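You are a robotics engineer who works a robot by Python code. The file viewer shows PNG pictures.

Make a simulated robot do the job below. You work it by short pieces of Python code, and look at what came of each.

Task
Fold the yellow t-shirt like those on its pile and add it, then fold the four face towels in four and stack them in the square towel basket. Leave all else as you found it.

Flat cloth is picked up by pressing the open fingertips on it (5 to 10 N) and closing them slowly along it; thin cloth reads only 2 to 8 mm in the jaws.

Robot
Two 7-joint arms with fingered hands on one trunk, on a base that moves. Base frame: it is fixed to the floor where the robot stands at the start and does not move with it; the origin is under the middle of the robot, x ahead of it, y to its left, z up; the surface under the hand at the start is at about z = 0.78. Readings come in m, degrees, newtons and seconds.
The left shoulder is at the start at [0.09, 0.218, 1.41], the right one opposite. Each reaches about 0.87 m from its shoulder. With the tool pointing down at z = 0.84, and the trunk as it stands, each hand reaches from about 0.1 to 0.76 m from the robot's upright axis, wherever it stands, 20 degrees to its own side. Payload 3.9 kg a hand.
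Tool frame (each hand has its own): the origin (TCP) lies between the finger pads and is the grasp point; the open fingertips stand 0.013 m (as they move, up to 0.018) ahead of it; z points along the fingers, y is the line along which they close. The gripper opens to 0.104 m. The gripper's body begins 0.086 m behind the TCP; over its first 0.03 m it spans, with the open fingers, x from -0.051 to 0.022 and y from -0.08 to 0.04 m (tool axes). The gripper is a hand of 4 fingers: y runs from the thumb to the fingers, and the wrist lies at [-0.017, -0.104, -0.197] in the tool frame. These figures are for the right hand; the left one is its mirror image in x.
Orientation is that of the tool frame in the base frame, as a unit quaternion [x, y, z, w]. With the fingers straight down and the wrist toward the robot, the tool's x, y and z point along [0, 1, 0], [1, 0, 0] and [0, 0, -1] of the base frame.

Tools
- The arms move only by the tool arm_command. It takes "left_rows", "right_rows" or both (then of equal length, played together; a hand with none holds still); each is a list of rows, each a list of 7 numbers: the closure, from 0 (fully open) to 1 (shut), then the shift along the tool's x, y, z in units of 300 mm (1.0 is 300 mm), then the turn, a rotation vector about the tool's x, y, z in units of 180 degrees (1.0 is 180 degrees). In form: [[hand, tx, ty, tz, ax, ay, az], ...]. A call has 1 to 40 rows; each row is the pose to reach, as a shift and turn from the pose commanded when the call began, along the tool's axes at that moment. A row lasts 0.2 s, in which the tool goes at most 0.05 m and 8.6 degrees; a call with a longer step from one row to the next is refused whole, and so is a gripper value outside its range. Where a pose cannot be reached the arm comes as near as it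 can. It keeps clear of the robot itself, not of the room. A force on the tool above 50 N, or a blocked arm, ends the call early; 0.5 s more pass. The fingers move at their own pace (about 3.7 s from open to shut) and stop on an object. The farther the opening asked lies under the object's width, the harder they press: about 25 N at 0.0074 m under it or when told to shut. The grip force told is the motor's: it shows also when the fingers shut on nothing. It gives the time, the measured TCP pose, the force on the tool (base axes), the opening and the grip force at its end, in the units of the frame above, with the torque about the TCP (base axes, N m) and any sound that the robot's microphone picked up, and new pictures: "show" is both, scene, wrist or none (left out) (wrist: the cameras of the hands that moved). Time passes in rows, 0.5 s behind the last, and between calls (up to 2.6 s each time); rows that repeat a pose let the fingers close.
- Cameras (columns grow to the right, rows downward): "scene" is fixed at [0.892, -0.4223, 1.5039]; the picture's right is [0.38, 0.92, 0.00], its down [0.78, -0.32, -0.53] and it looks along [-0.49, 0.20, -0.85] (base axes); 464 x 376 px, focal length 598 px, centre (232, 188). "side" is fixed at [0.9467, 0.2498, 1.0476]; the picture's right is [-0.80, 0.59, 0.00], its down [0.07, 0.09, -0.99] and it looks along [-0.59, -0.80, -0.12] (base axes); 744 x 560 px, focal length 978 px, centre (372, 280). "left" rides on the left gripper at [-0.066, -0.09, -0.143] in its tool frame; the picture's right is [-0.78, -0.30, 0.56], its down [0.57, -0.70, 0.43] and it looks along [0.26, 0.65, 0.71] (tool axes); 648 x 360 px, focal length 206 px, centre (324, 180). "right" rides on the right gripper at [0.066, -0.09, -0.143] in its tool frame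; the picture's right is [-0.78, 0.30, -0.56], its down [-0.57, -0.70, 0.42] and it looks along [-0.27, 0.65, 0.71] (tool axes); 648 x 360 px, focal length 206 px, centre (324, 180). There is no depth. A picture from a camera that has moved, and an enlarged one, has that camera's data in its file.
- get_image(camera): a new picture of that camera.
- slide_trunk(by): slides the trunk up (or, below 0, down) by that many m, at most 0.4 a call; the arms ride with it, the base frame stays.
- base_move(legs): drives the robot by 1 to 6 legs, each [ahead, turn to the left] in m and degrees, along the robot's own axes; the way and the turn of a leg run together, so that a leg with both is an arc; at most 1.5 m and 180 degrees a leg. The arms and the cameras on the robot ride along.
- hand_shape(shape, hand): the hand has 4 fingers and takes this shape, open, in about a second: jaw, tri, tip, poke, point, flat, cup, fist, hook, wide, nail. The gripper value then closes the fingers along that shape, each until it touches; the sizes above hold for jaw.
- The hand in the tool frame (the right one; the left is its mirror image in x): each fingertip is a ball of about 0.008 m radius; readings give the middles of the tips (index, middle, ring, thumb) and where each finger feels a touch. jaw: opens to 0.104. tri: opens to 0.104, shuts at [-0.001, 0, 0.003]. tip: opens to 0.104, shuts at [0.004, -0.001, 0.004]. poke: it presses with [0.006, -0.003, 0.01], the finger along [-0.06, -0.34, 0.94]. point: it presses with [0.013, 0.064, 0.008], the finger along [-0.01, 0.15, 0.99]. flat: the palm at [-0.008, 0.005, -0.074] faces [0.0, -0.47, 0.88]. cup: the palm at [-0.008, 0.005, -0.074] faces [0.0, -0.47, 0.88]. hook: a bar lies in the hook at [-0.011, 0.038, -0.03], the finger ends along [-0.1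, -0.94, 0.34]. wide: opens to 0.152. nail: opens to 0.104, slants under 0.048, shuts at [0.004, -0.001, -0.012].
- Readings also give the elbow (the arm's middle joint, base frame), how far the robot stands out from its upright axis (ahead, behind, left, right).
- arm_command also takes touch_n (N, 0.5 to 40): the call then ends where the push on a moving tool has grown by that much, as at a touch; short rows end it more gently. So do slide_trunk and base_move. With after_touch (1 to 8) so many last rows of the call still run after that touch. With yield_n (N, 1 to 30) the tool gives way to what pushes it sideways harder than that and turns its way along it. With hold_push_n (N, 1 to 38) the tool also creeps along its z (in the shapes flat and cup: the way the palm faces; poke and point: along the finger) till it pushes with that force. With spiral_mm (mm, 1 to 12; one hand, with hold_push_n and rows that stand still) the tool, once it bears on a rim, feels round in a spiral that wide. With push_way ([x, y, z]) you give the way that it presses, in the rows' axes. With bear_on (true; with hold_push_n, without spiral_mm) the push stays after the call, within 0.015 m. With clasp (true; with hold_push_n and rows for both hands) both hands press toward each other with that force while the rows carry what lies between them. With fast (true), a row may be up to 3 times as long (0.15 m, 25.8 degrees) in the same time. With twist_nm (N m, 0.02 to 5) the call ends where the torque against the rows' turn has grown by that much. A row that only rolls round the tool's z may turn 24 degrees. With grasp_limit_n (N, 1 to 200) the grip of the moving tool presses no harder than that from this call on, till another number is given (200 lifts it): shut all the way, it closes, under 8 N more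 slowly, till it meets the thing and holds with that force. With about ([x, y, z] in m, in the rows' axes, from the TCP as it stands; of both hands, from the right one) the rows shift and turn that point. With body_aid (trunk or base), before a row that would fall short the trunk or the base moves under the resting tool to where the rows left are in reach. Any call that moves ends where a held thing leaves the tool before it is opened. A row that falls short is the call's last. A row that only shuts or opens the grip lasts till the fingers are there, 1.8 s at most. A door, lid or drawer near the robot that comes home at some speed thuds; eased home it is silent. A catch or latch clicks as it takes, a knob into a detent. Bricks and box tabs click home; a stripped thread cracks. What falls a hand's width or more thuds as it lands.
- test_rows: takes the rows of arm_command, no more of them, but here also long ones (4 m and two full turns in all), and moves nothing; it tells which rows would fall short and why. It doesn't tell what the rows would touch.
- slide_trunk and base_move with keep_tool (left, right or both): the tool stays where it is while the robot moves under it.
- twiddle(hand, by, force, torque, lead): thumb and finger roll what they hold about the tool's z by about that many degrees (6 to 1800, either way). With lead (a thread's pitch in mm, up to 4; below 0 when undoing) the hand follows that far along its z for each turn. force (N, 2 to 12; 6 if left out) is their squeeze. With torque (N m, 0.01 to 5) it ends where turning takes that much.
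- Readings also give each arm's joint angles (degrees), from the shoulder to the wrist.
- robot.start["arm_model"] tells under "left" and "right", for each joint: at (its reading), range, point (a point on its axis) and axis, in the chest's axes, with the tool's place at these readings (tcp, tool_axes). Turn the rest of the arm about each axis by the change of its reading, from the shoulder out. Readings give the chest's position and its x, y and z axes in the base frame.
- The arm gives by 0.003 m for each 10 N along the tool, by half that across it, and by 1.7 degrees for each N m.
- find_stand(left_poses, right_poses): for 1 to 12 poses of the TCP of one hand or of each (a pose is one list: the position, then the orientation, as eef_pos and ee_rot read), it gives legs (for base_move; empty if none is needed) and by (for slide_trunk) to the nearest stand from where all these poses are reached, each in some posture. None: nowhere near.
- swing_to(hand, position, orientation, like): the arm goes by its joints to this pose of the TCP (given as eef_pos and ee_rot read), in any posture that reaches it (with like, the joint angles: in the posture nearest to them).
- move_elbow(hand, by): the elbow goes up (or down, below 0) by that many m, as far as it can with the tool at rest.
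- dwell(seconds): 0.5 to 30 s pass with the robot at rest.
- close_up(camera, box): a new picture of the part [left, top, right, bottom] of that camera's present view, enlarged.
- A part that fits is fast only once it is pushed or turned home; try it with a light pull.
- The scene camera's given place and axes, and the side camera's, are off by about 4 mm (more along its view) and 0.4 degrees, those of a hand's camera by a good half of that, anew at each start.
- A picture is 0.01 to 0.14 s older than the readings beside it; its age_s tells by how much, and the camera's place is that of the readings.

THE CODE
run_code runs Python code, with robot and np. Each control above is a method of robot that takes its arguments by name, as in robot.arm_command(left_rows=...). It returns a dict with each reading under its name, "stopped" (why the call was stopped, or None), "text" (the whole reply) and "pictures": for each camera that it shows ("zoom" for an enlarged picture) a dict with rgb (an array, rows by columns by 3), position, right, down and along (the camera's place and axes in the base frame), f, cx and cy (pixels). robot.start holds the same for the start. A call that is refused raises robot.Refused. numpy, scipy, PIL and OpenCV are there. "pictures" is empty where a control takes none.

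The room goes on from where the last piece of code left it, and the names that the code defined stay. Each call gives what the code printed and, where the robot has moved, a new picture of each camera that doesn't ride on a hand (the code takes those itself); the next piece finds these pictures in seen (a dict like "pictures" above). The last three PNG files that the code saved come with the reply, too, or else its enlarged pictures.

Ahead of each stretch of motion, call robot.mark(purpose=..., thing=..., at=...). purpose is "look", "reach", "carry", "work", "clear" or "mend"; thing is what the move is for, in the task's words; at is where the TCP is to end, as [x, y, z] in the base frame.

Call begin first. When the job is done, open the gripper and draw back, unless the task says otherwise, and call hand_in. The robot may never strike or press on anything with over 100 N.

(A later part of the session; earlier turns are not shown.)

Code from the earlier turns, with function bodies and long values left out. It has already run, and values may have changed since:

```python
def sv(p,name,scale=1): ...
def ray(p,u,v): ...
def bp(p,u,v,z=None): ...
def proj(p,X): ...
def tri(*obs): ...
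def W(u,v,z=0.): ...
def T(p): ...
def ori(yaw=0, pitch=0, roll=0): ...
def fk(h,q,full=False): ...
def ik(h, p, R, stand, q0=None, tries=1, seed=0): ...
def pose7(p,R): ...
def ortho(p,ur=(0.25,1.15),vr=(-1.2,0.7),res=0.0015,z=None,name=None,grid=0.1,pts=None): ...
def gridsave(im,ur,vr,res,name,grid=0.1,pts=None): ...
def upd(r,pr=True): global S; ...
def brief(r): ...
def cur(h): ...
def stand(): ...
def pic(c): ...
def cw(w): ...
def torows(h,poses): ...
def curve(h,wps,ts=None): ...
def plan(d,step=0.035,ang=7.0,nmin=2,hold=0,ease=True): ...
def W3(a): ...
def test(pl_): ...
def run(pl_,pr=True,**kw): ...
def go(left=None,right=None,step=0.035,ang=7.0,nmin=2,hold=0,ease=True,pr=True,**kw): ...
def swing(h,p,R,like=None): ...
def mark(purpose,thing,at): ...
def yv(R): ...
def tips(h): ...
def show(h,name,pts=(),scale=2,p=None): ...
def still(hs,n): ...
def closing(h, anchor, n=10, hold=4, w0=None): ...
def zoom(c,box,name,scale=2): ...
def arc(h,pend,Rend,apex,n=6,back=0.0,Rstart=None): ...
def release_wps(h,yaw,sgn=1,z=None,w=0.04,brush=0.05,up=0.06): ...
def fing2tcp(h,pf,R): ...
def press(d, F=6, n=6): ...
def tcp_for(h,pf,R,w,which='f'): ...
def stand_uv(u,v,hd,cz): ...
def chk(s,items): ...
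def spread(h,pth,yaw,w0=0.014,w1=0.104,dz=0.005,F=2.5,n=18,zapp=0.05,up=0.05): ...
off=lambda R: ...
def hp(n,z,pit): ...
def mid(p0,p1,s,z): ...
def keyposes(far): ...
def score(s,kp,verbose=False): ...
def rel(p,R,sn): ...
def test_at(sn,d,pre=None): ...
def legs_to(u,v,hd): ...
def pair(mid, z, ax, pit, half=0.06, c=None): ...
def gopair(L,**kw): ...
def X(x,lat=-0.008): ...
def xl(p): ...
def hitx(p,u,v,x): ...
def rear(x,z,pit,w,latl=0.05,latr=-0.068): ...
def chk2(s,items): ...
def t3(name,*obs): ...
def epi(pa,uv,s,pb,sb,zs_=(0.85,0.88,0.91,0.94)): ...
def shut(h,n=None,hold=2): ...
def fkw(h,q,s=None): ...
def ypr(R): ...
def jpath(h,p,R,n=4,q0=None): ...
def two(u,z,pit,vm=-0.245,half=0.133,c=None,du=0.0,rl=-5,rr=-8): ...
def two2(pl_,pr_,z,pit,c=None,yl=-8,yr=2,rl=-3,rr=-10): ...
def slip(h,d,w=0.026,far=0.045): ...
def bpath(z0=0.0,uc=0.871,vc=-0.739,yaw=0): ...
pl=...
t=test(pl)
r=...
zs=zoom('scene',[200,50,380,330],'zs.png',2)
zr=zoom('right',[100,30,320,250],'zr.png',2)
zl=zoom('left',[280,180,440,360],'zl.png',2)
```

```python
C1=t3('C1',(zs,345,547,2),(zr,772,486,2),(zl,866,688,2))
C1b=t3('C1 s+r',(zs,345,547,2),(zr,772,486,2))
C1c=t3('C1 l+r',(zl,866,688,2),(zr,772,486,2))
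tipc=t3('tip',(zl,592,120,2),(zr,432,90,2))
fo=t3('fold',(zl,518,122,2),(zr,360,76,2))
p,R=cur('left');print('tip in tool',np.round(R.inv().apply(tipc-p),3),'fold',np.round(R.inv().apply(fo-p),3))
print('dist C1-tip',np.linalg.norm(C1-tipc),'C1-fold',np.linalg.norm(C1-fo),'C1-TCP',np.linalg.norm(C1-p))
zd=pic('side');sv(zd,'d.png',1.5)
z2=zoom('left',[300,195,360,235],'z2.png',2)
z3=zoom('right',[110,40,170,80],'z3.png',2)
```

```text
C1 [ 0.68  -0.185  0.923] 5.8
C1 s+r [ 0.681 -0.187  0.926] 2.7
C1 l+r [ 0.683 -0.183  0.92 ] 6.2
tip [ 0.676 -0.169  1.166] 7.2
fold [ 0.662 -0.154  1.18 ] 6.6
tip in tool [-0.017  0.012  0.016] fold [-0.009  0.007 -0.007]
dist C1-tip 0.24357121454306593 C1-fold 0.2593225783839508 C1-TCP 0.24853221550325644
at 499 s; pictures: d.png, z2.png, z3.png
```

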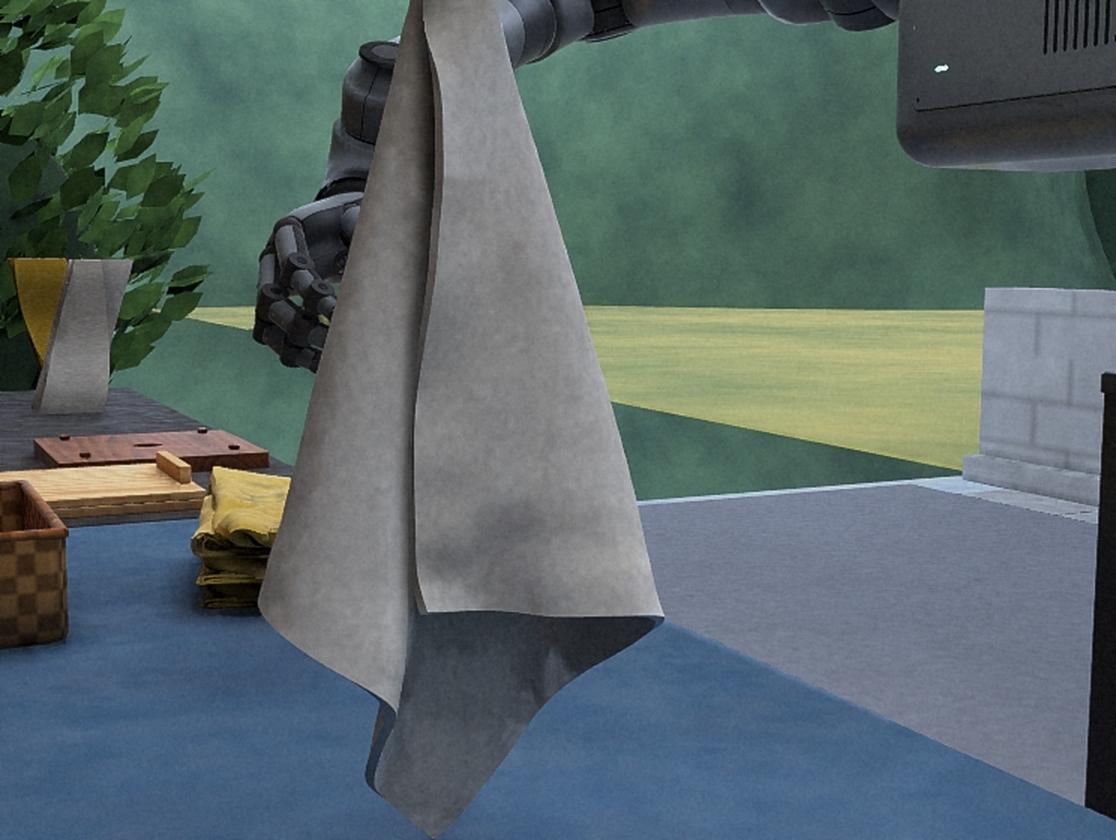

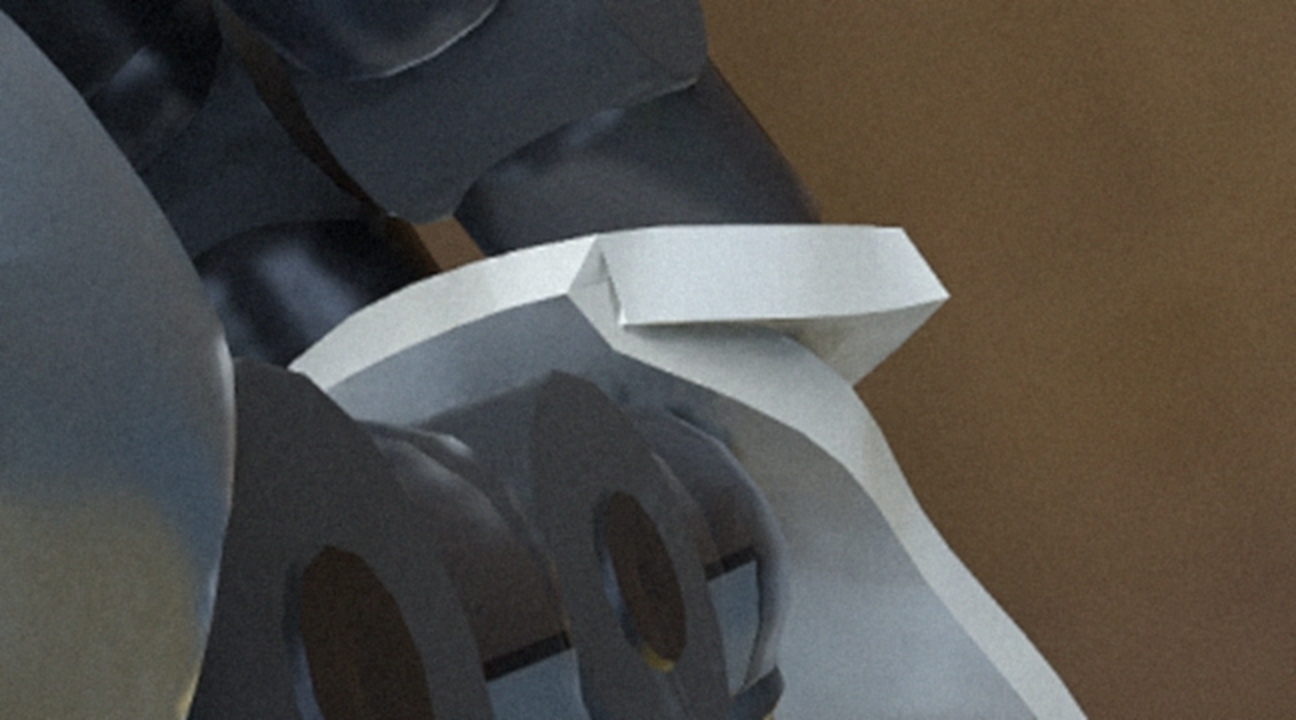

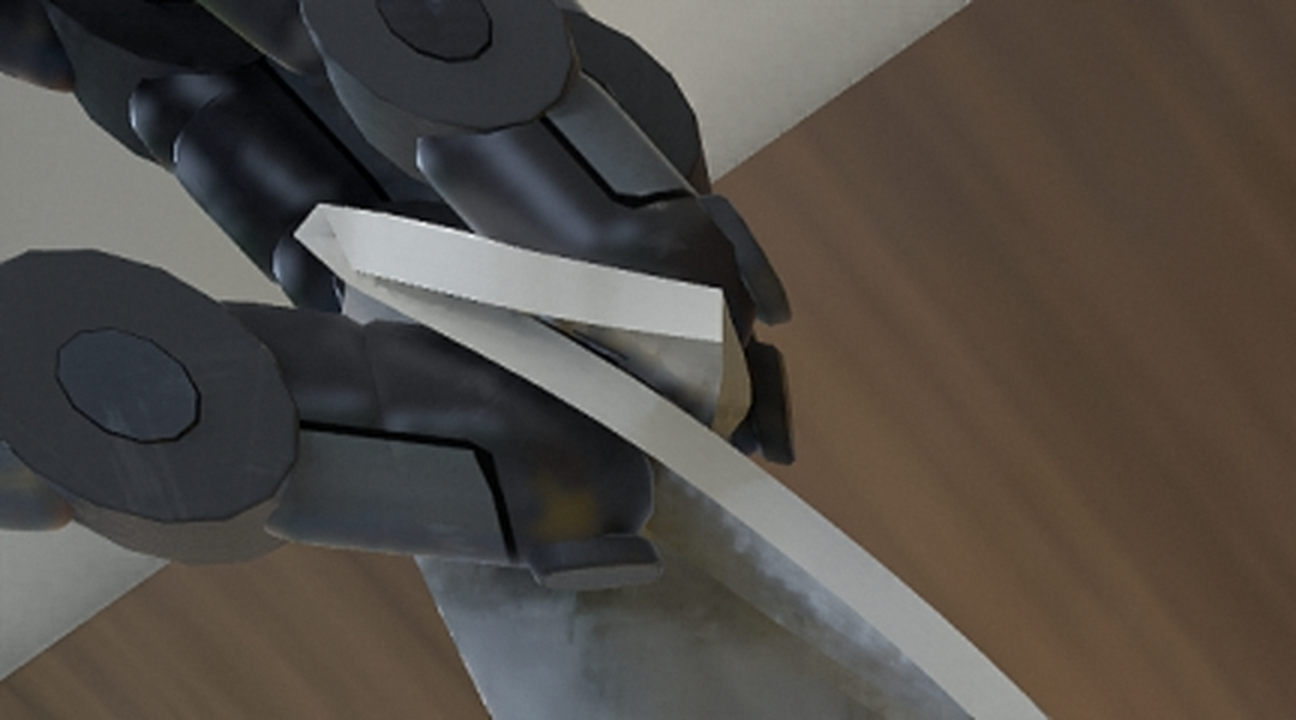

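```python
for z in (0.918,0.924,0.93):
    print(z,'scene',[np.round(T(bp(zs,a/2,b/2,z))[:2],3) for a,b in [(345,547),(375,548),(402,552),(420,600),(470,655),(520,666),(578,615)]])
    print(z,'L',[np.round(T(bp(zl,a/2,b/2,z))[:2],3) for a,b in [(866,688),(830,700),(790,706)]])
for z in (0.88,0.90,0.92):
    print(z,'near flute',[np.round(T(bp(zs,a/2,b/2,z))[:2],3) for a,b in [(305,440),(330,380),(340,530)]])
D_=t3('D',(zs,352,594,2),(zr,850,619,2))
print(np.round(T(zr['position']),3))
R=ori(-10,0,72)
print(np.round(T(R.apply([0,0,1])),2),np.round(T(R.apply([1,0,0])),2))
```

```text
0.918 scene [array([ 0.676, -0.185]), array([ 0.679, -0.173]), array([ 0.683, -0.163]), array([ 0.705, -0.161]), array([ 0.731, -0.148]), array([ 0.74, -0.13]), array([ 0.724, -0.102])]
0.918 L [array([ 0.68 , -0.182]), array([ 0.681, -0.17 ]), array([ 0.684, -0.156])]
0.924 scene [array([ 0.678, -0.185]), array([ 0.681, -0.174]), array([ 0.686, -0.164]), array([ 0.707, -0.162]), array([ 0.734, -0.149]), array([ 0.742, -0.131]), array([ 0.727, -0.103])]
0.924 L [array([ 0.677, -0.182]), array([ 0.678, -0.169]), array([ 0.68 , -0.156])]
0.93 scene [array([ 0.681, -0.186]), array([ 0.684, -0.175]), array([ 0.688, -0.165]), array([ 0.71 , -0.163]), array([ 0.736, -0.15 ]), array([ 0.744, -0.133]), array([ 0.729, -0.105])]
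0.93 L [array([ 0.674, -0.182]), array([ 0.675, -0.169]), array([ 0.677, -0.156])]
0.88 near flute [array([ 0.602, -0.185]), array([ 0.574, -0.167]), array([ 0.649, -0.18 ])]
0.9 near flute [array([ 0.613, -0.187]), array([ 0.586, -0.17 ]), array([ 0.659, -0.183])]
0.92 near flute [array([ 0.625, -0.19 ]), array([ 0.598, -0.173]), array([ 0.669, -0.185])]
D [ 0.658 -0.181  0.805] 12.8
[ 0.507 -0.563  1.147]
[ 0.17  0.94 -0.31] [0.05 0.3  0.95]
at 499 s; pictures: none, as the robot has not moved
```

```python
Rg=ori(-10,0,74);tg=W(0.684,-0.166,0.942)
pre=tg-0.05*Rg.apply([0,0,1])
mark('reach','white face towel',tg)
pl=plan({'right':[(W(0.65,-0.31,0.975),ori(-4,0,68),None),(pre,Rg,cw(0.04))]},step=0.035,hold=1)
t=test(pl);print(len(pl['right']),t[:200])
if t.startswith('every'):
    r=run(pl)
    zs=zoom('scene',[200,170,380,330],'zs.png',2)
    zr=zoom('right',[240,150,400,310],'zr.png',2)
    zl=zoom('left',[330,240,490,360],'zl.png',2)
```

```text
10 every row is in reach
right fingertips at the last pose, as now bent (base frame): [[0.659, -0.332, 0.964], [0.657, -0.337, 0.945], [0.653, -0.346, 0.926], [0.6, -0.314, 0.955]]
t=501.7 stop=None
 l uvz=[ 0.6609 -0.1478  1.168 ] F=[-0.3  0.3 -1. ] w=0.0032 g=24.8 q=[ 20  62 -26 135  18 -53  72]
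 r uvz=[ 0.6759 -0.2132  0.9556] F=[-1.1  0.5  0.6] w=0.0385 g=0.0 q=[ 57  43 -82  97 145  27   8]
at 503 s; pictures: scene, side, zs.png, zr.png, zl.png
```

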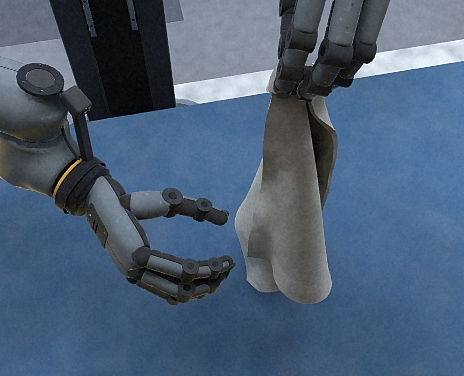

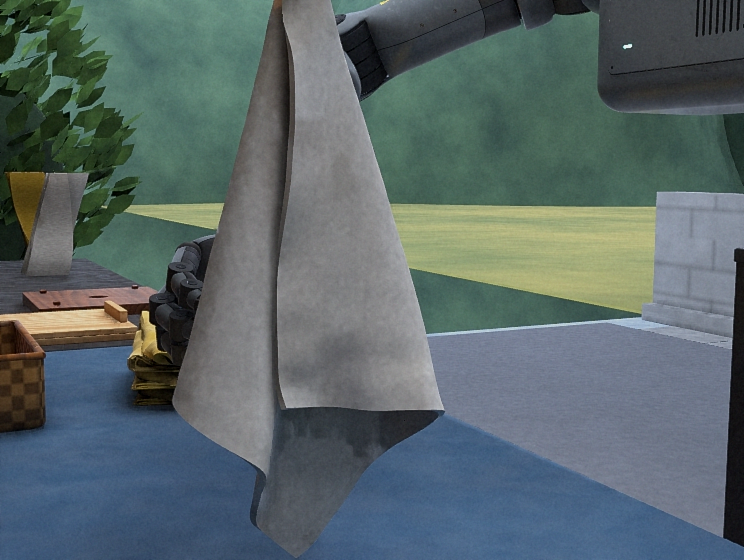

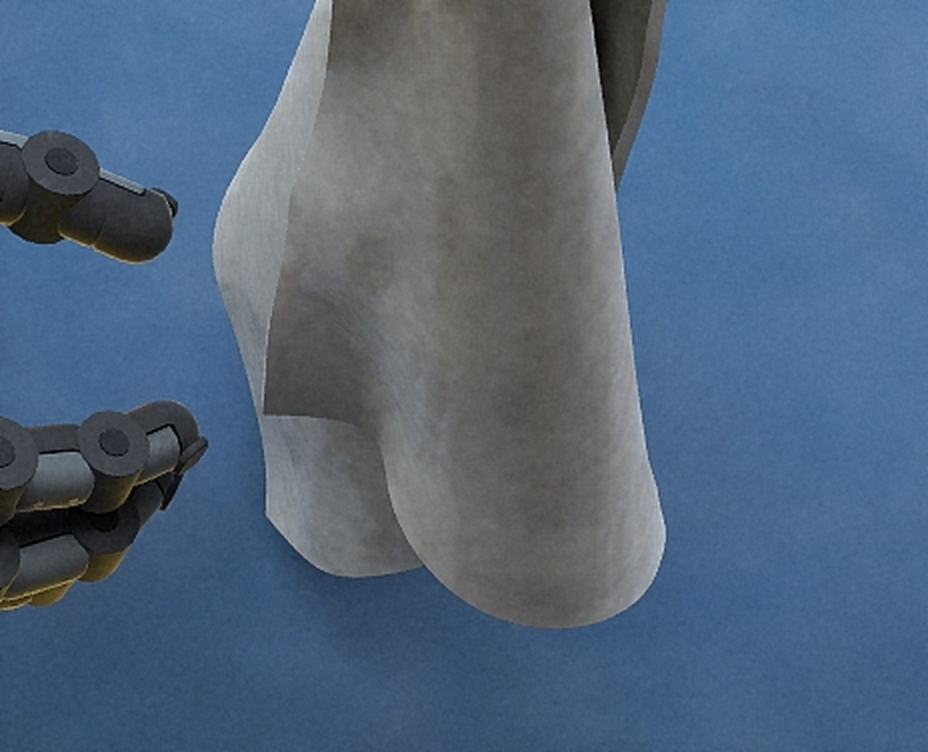

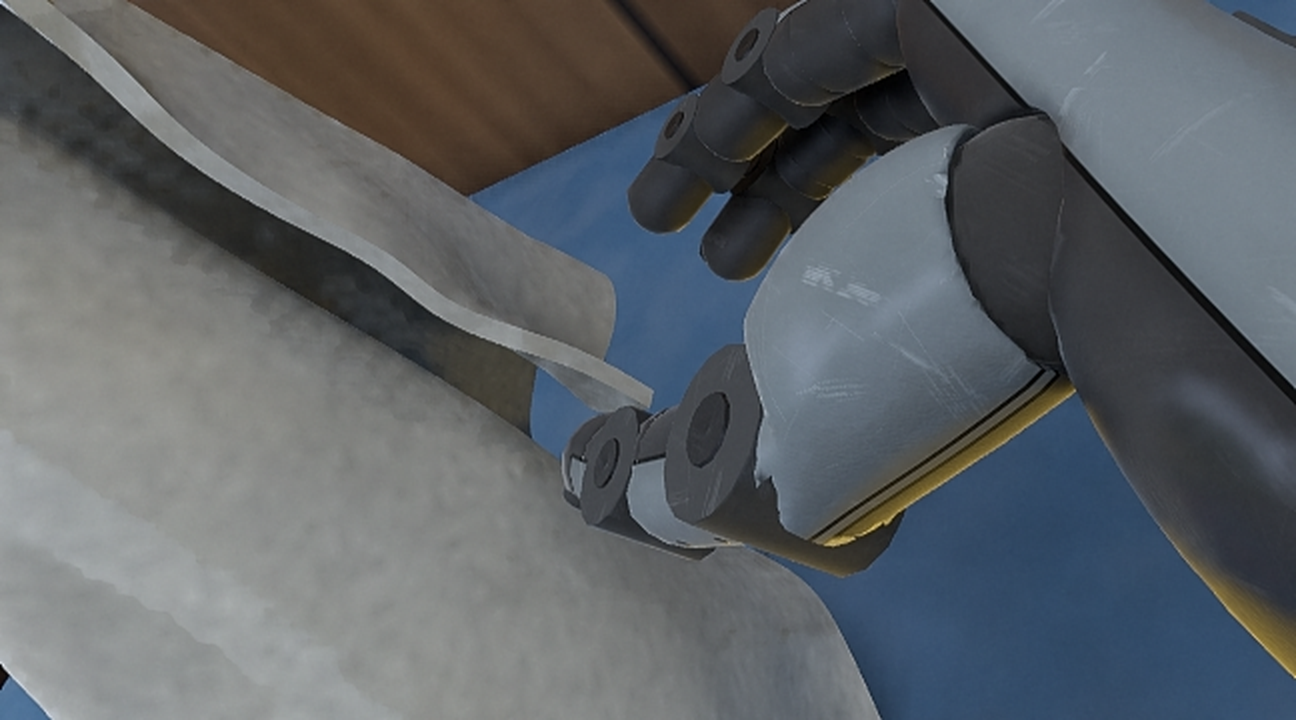

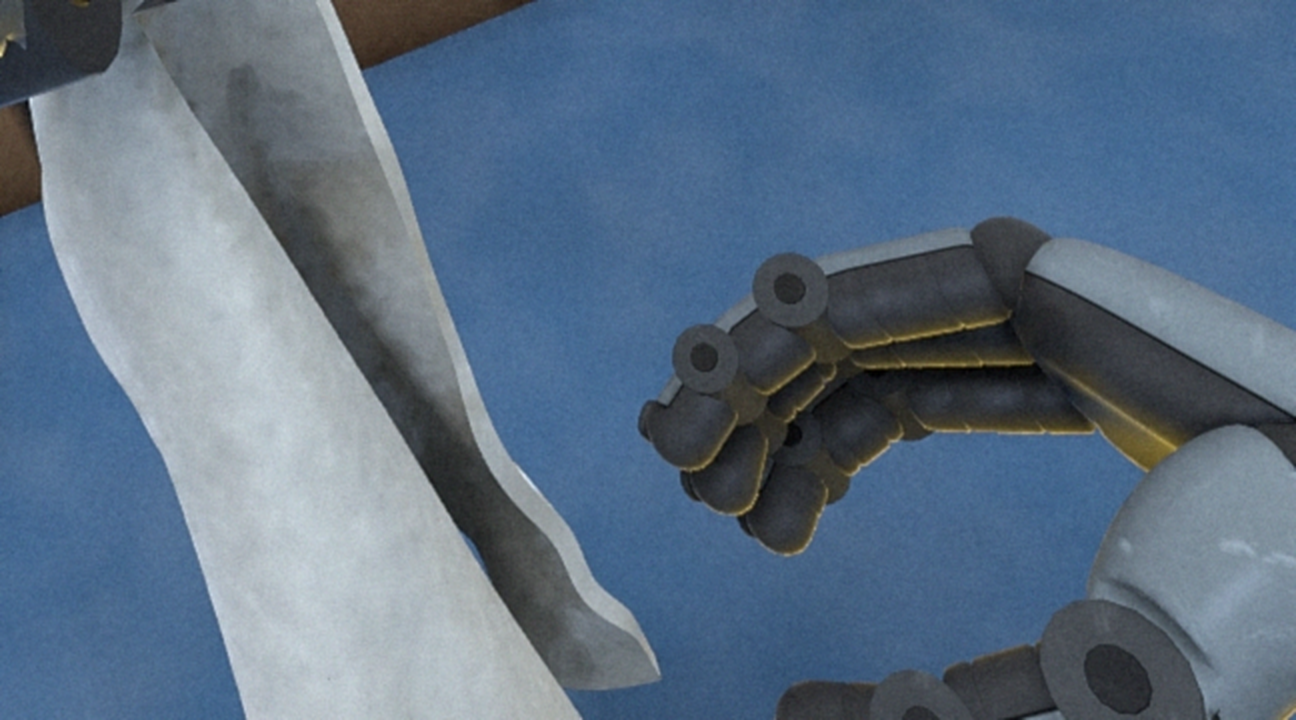

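```python
C1=t3('C1',(zs,264,414,2),(zr,652,400,2),(zl,660,678,2))
t3('s+r',(zs,264,414,2),(zr,652,400,2));t3('l+r',(zr,652,400,2),(zl,660,678,2))
# cross-check of cameras on right index tip
print('idx',np.round(T(tips('right')[0]),3),'thumb',np.round(T(tips('right')[3]),3))
for nm,z_ in (('s',zs),('l',zl),('r',zr)):
    print(nm,[np.round(proj(z_,t)[0]*2) for t in tips('right')])
zs=zoom('scene',[200,170,380,330],'zs.png',2)
zr=zoom('right',[240,150,400,310],'zr.png',2)
zl=zoom('left',[330,240,490,360],'zl.png',2)
```

```text
C1 [ 0.683 -0.182  0.921] 13.8
s+r [ 0.685 -0.185  0.925] 0.9
l+r [ 0.685 -0.18   0.919] 13.4
idx [ 0.703 -0.212  0.963] thumb [ 0.648 -0.206  0.955]
s [array([164., 439.]), array([147., 482.]), array([100., 518.]), array([139., 229.])]
l [array([696., 398.]), array([728., 443.]), array([789., 486.]), array([837., 699.])]
r [array([656., 200.]), array([722., 248.]), array([808., 293.]), array([602., 467.])]
at 503 s; pictures: zs.png, zr.png, zl.png
```

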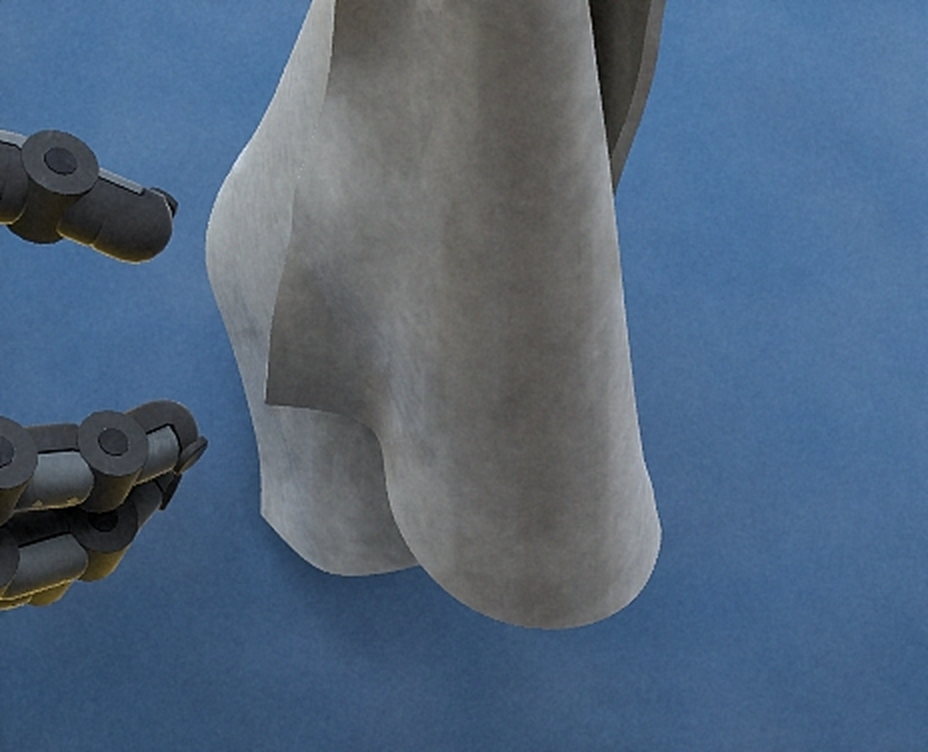

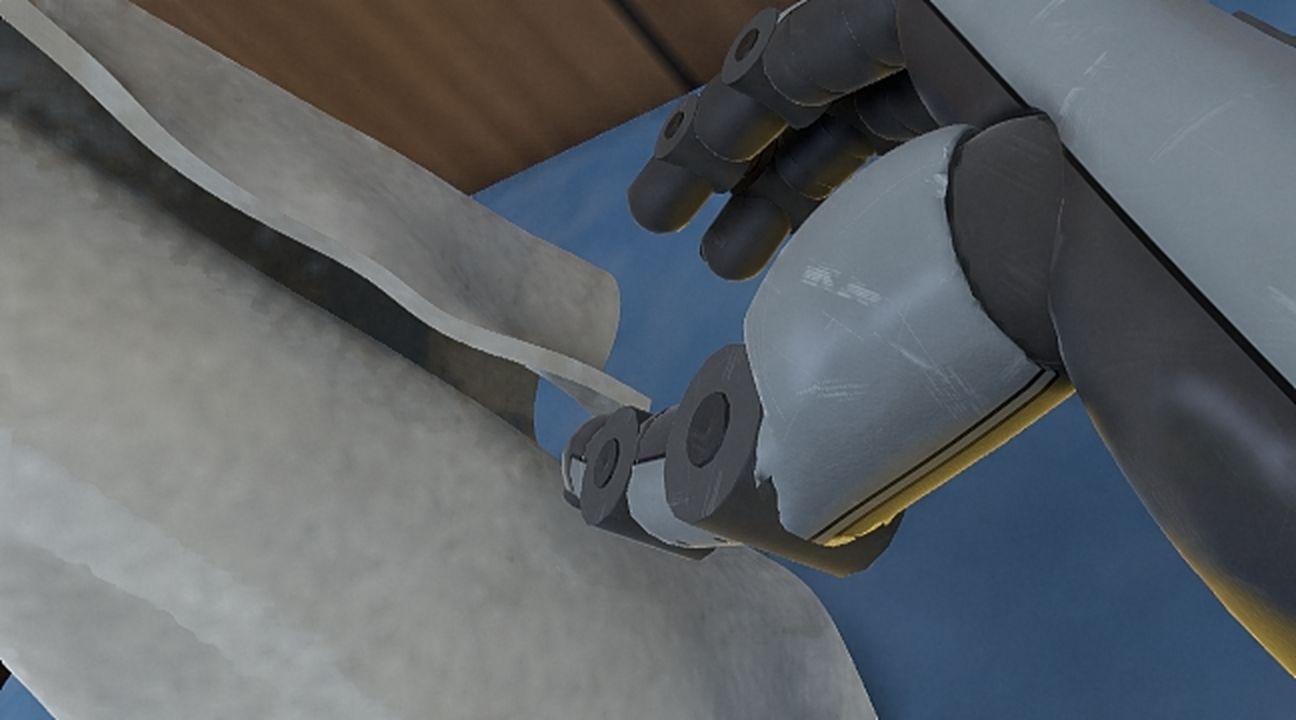

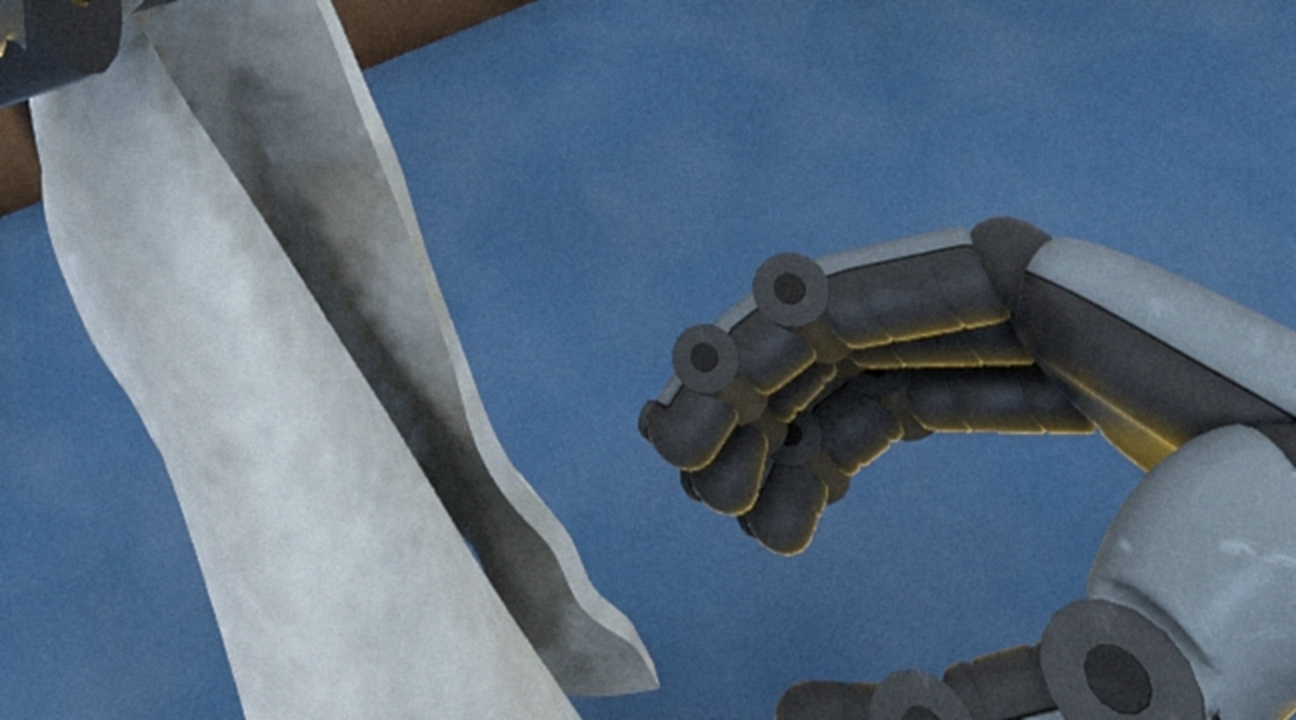

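```python
tg=W(0.685,-0.165,0.943)
pl=plan({'right':[(tg,Rg,cw(0.03))]},step=0.018)
n=len(pl['right']);c0=cw(0.03)
pl['right']+=[(tg,Rg,c0+(1-c0)*i/5) for i in range(1,6)]+[(tg,Rg,1.0)]*2
r=run(pl)
zs=zoom('scene',[200,170,380,330],'zs.png',2)
zr=zoom('right',[260,160,380,280],'zr.png',2)
zl=zoom('left',[330,240,490,360],'zl.png',2)
```

```text
t=505.6 stop=None
 l uvz=[ 0.661  -0.1477  1.1679] F=[-0.3  0.3 -0.9] w=0.0032 g=25.3 q=[ 20  62 -26 135  18 -53  72]
 r uvz=[ 0.6851 -0.1649  0.9436] F=[-1.   0.4  0.7] w=0.0079 g=25.3 q=[ 58  33 -82  89 147  28   7]
at 506 s; pictures: scene, side, zs.png, zr.png, zl.png
```

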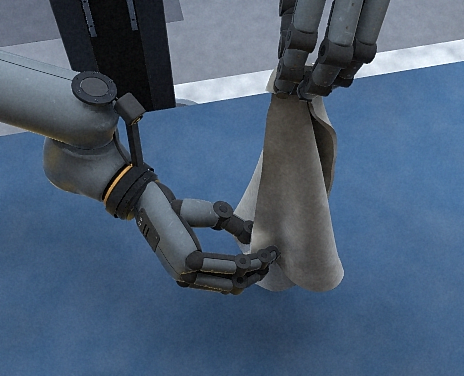

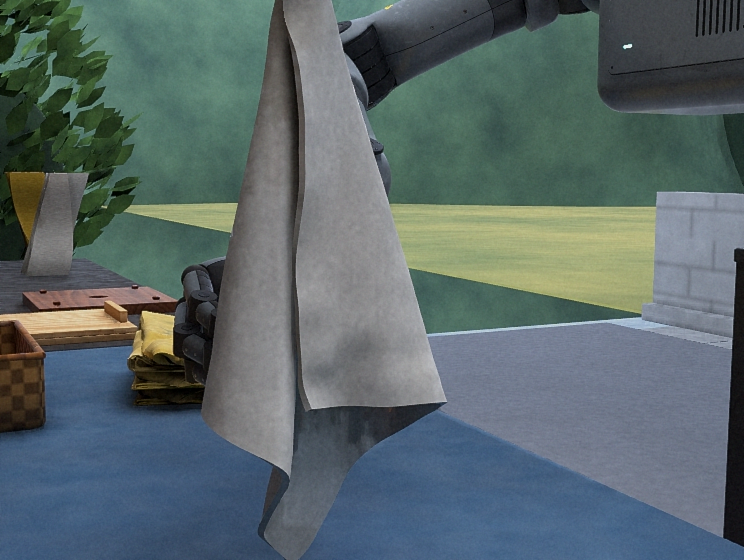

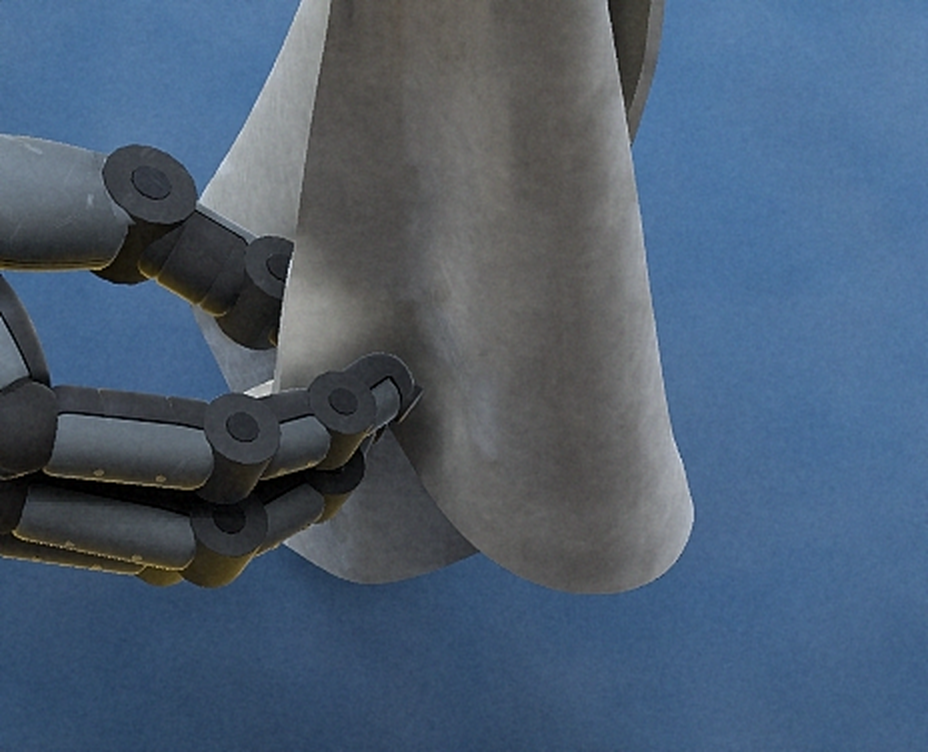

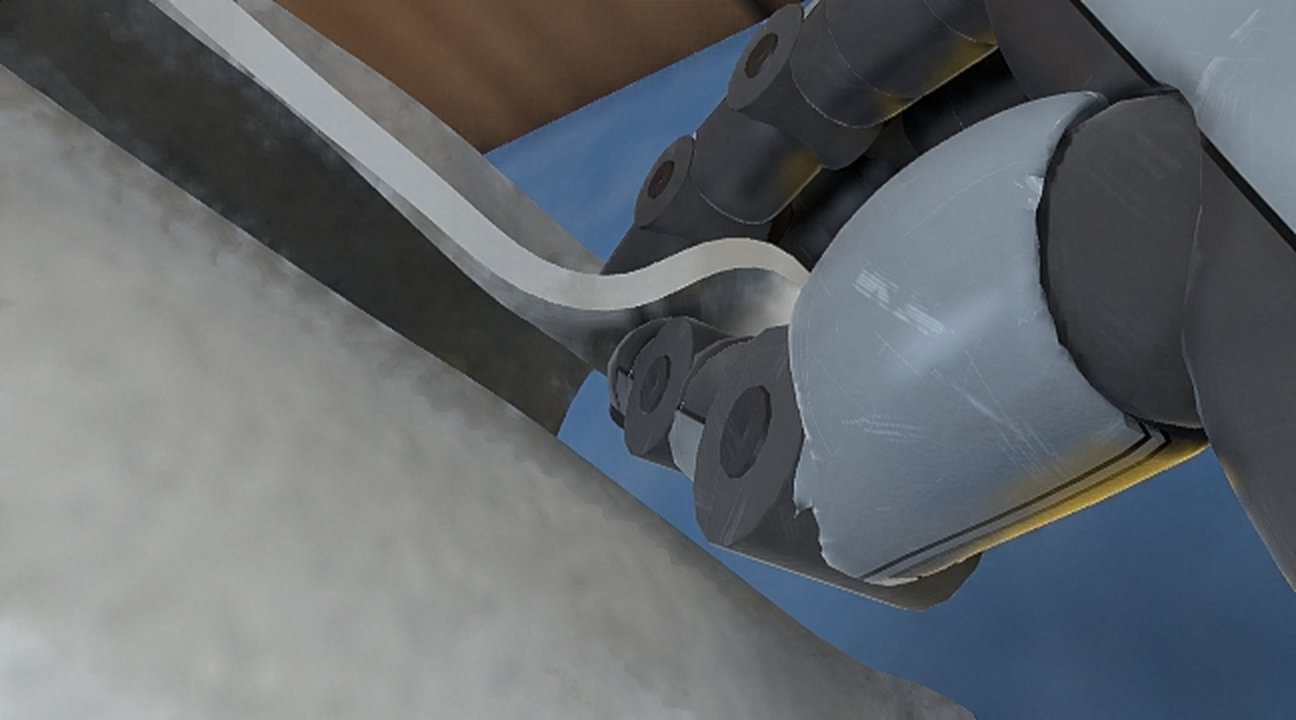

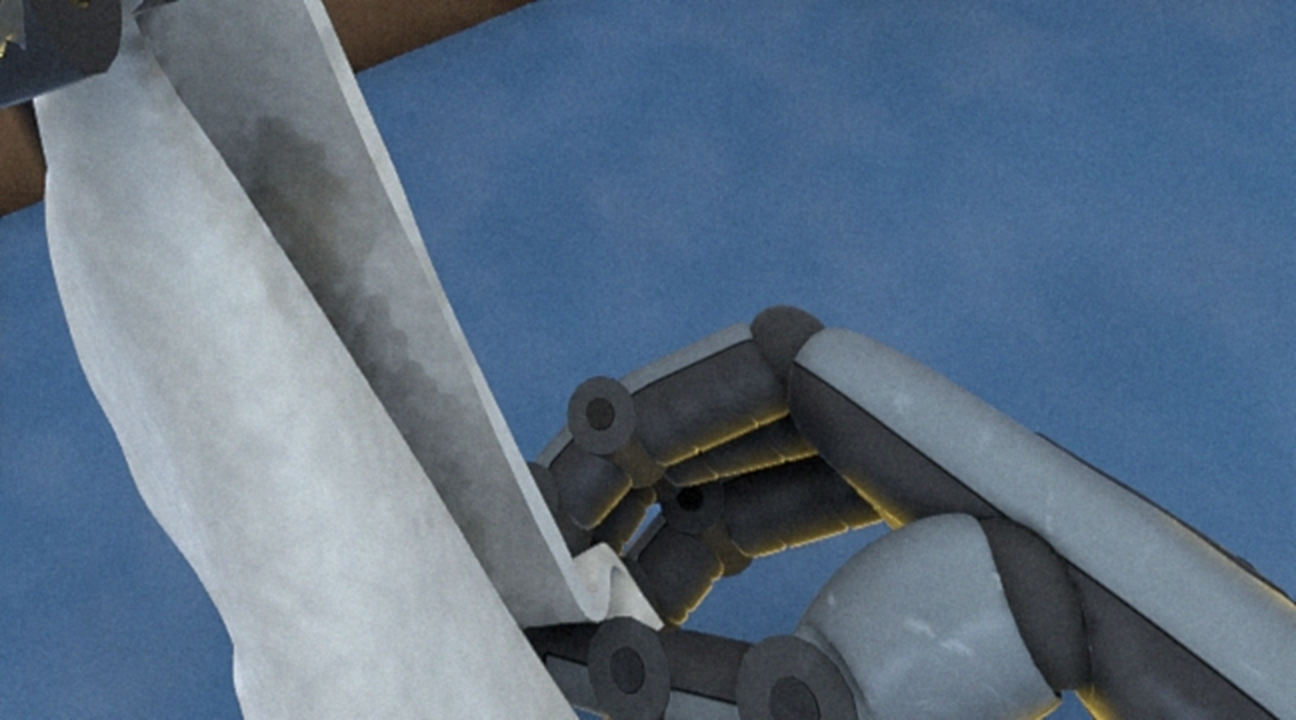

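```python
mark('work','white face towel',W(0.67,-0.36,1.19))
L=[((W(0.665,-0.105,1.155),ori(-3,22,-20),None),(W(0.68,-0.26,1.0),ori(0,5,50),None)),
   ((W(0.67,-0.12,1.09),ori(-8,12,-30),None),(W(0.675,-0.34,1.09),ori(6,12,20),None)),
   ((W(0.67,-0.20,1.02),ori(-12,5,-52),None),(W(0.67,-0.37,1.16),ori(8,20,5),None)),
   ((W(0.67,-0.285,0.975),ori(-15,0,-70),None),(W(0.67,-0.36,1.19),ori(8,25,0),None))]
pl,ok=gopair(L,step=0.028,ang=6,hold=1)
print([round(np.linalg.norm(a[0]-b[0]),3) for a,b in zip(pl['left'],pl['right'])])
if ok:
    r=run(pl)
    pL=pic('left');pR=pic('right');sv(pL,'l.png',2);sv(pR,'r.png',2)
```

```text
19 right hand would fall short: row 9, 10, 11, 12, 13, 14, 15, 16, 17, 18, 19 (row 9: joint 3, 5 at its end (1 is at the shoulder); short by 0.023 m and 6.0 degrees; another posture of the arm reaches the last pose; with body_aid the robot looks for a place from which the rows are in reach)
[np.float64(0.223), np.float64(0.219), np.float64(0.219), np.float64(0.22), np.float64(0.22), np.float64(0.217), np.float64(0.215), np.float64(0.214), np.float64(0.216), np.float64(0.22), np.float64(0.222), np.float64(0.221), np.float64(0.22), np.float64(0.22), np.float64(0.221), np.float64(0.223), np.float64(0.226), np.float64(0.228), np.float64(0.228)]
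at 506 s; pictures: scene, side
```

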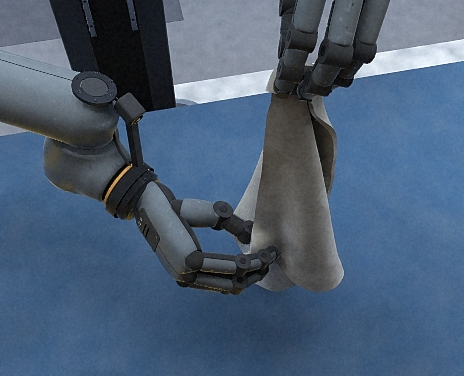

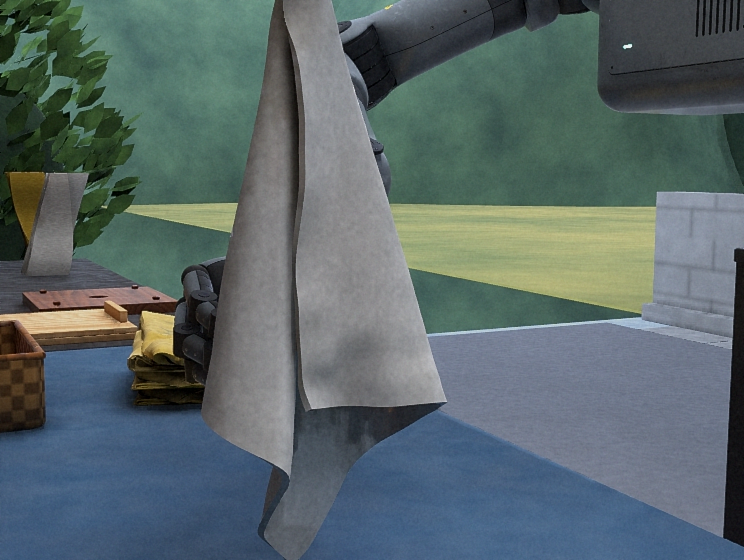

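```python
def mkL(y1,y2,y3,p1,p2,p3,r1,r2,r3):
    return [((W(0.665,-0.105,1.155),ori(-3,22,-20),None),(W(0.68,-0.26,1.0),ori(y1,p1,r1),None)),
   ((W(0.67,-0.12,1.09),ori(-8,12,-30),None),(W(0.675,-0.34,1.09),ori(y2,p2,r2),None)),
   ((W(0.67,-0.20,1.02),ori(-12,5,-52),None),(W(0.67,-0.37,1.16),ori((y2+y3)/2,(p2+p3)/2,(r2+r3)/2),None)),
   ((W(0.67,-0.285,0.975),ori(-15,0,-70),None),(W(0.67,-0.36,1.19),ori(y3,p3,r3),None))]
for a in [(10,20,20,0,5,15,55,30,10),(15,25,25,0,0,10,55,30,10),(10,15,15,-5,0,10,55,30,15),(15,30,30,5,12,25,55,25,5),(10,15,10,0,5,10,55,25,0),(20,35,20,0,5,20,55,25,5)]:
    print(a,end=' ');pl,ok=gopair(mkL(*a),step=0.028,ang=6,hold=1)
print(robot.start['arm_model']['right'])
```

```text
(10, 20, 20, 0, 5, 15, 55, 30, 10) 19 right hand would fall short: row 15, 16, 17, 18, 19 (row 15: joint 3, 5 at its end (1 is at the shoulder); short by 0.004 m and 1.0 degrees; another posture of the arm reaches the last pose; with body_aid the robot looks for a place from which the rows are in reach)
(15, 25, 25, 0, 0, 10, 55, 30, 10) 20 every row is in reach
(10, 15, 15, -5, 0, 10, 55, 30, 15) 19 right hand would fall short: row 15, 16, 17, 18, 19 (row 15: joint 3, 5 at its end (1 is at the shoulder); short by 0.008 m and 2.0 degrees; another posture of the arm reaches the last pose; with body_aid the robot looks for a place from which the rows are in reach)
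(15, 30, 30, 5, 12, 25, 55, 25, 5) 20 right hand would fall short: row 18, 19, 20 (row 18: joint 3, 5 at its end (1 is at the shoulder); short by 0.004 m and 2.0 degrees; another posture of the arm reaches the last pose; with body_aid the robot looks for a place from which the rows are in reach)
(10, 15, 10, 0, 5, 10, 55, 25, 0) 20 right hand would fall short: row 13, 14, 15, 16, 17, 18, 19, 20 (row 13: joint 3, 5 at its end (1 is at the shoulder); short by 0.018 m and 3.0 degrees; another posture of the arm reaches the last pose; with body_aid the robot looks for a place from which the rows are in reach)
(20, 35, 20, 0, 5, 20, 55, 25, 5) 21 every row is in reach
{'at': [-40.21, 103.85, -14.9, 113.93, -14.23, -10.66, 110.59], 'range': [[-66.0, 170.0], [-23.0, 147.0], [-147.0, 147.0], [2.0, 144.0], [-164.0, 164.0], [-115.0, 115.0], [-172.0, 172.0]], 'point': [[0.0698, -0.1533, 0.0001], [0.0565, -0.2213, 0.0048], [0.0532, -0.3052, 0.0267], [0.0627, -0.5077, 0.0544], [0.1273, -0.5168, -0.038], [0.298, -0.4526, -0.1937], [0.3311, -0.452, -0.2376]], 'axis': [[0.0, -0.9553, 0.2957], [-0.7638, 0.1909, 0.6166], [-0.0376, -0.9668, 0.2527], [0.8191, 0.115, 0.5619], [0.5384, 0.1837, -0.8224], [0.7454, 0.3515, 0.5665], [0.6019, 0.0106, -0.7985]], 'slides': [False, False, False, False, False, False, False], 'tcp': [0.4023, -0.4334, -0.3901], 'tool_axes': [[-0.0063, 0.9999, 0.0085], [1.0, 0.0063, 0.0001], [0.0001, 0.0085, -1.0]]}
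at 506 s; pictures: scene, side
```

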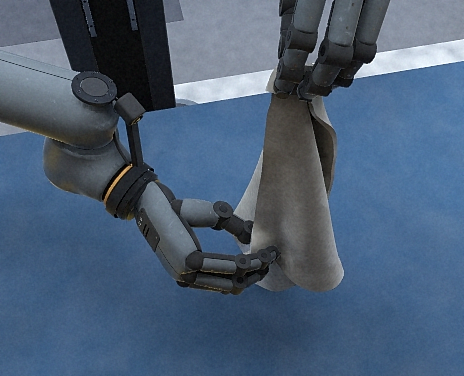

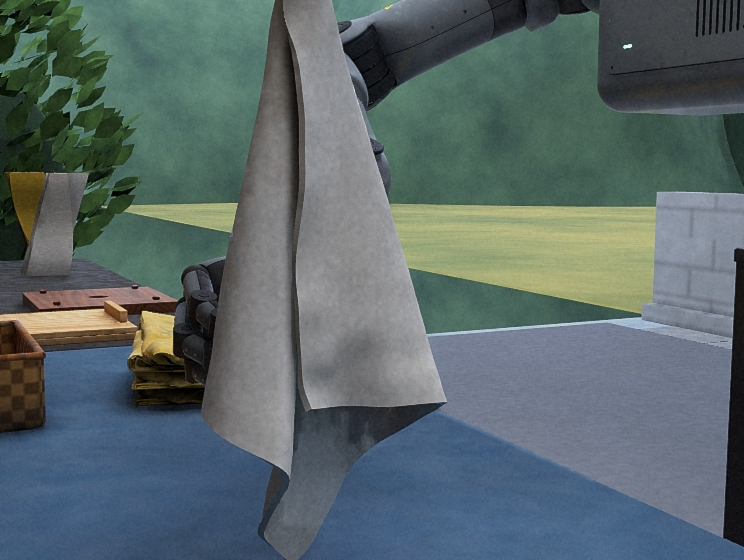

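```python
L=mkL(15,25,25,0,0,10,55,30,10)
L[1]=((W(0.655,-0.12,1.09),ori(0,12,-30),None),L[1][1])
L[2]=((W(0.645,-0.20,1.02),ori(3,5,-52),None),L[2][1])
L[3]=((W(0.65,-0.285,0.975),ori(5,0,-70),None),L[3][1])
pl,ok=gopair(L,step=0.028,ang=6,hold=1)
if ok:
    r=run(pl)
    pL=pic('left');pR=pic('right');sv(pL,'l.png',2);sv(pR,'r.png',2)
```

```text
19 every row is in reach
t=511.1 stop=None
 l uvz=[ 0.6492 -0.2859  0.9769] F=[-0.4 -0.5  4.1] w=0.0029 g=25.4 q=[ 10  33 -36 109  41 -20  69]
 r uvz=[ 0.6701 -0.3597  1.1888] F=[-0.2  1.1 -4.2] w=0.0022 g=25.3 q=[ 113   76 -109  123   73  -30   63]
at 511 s; pictures: scene, side, l.png, r.png
```

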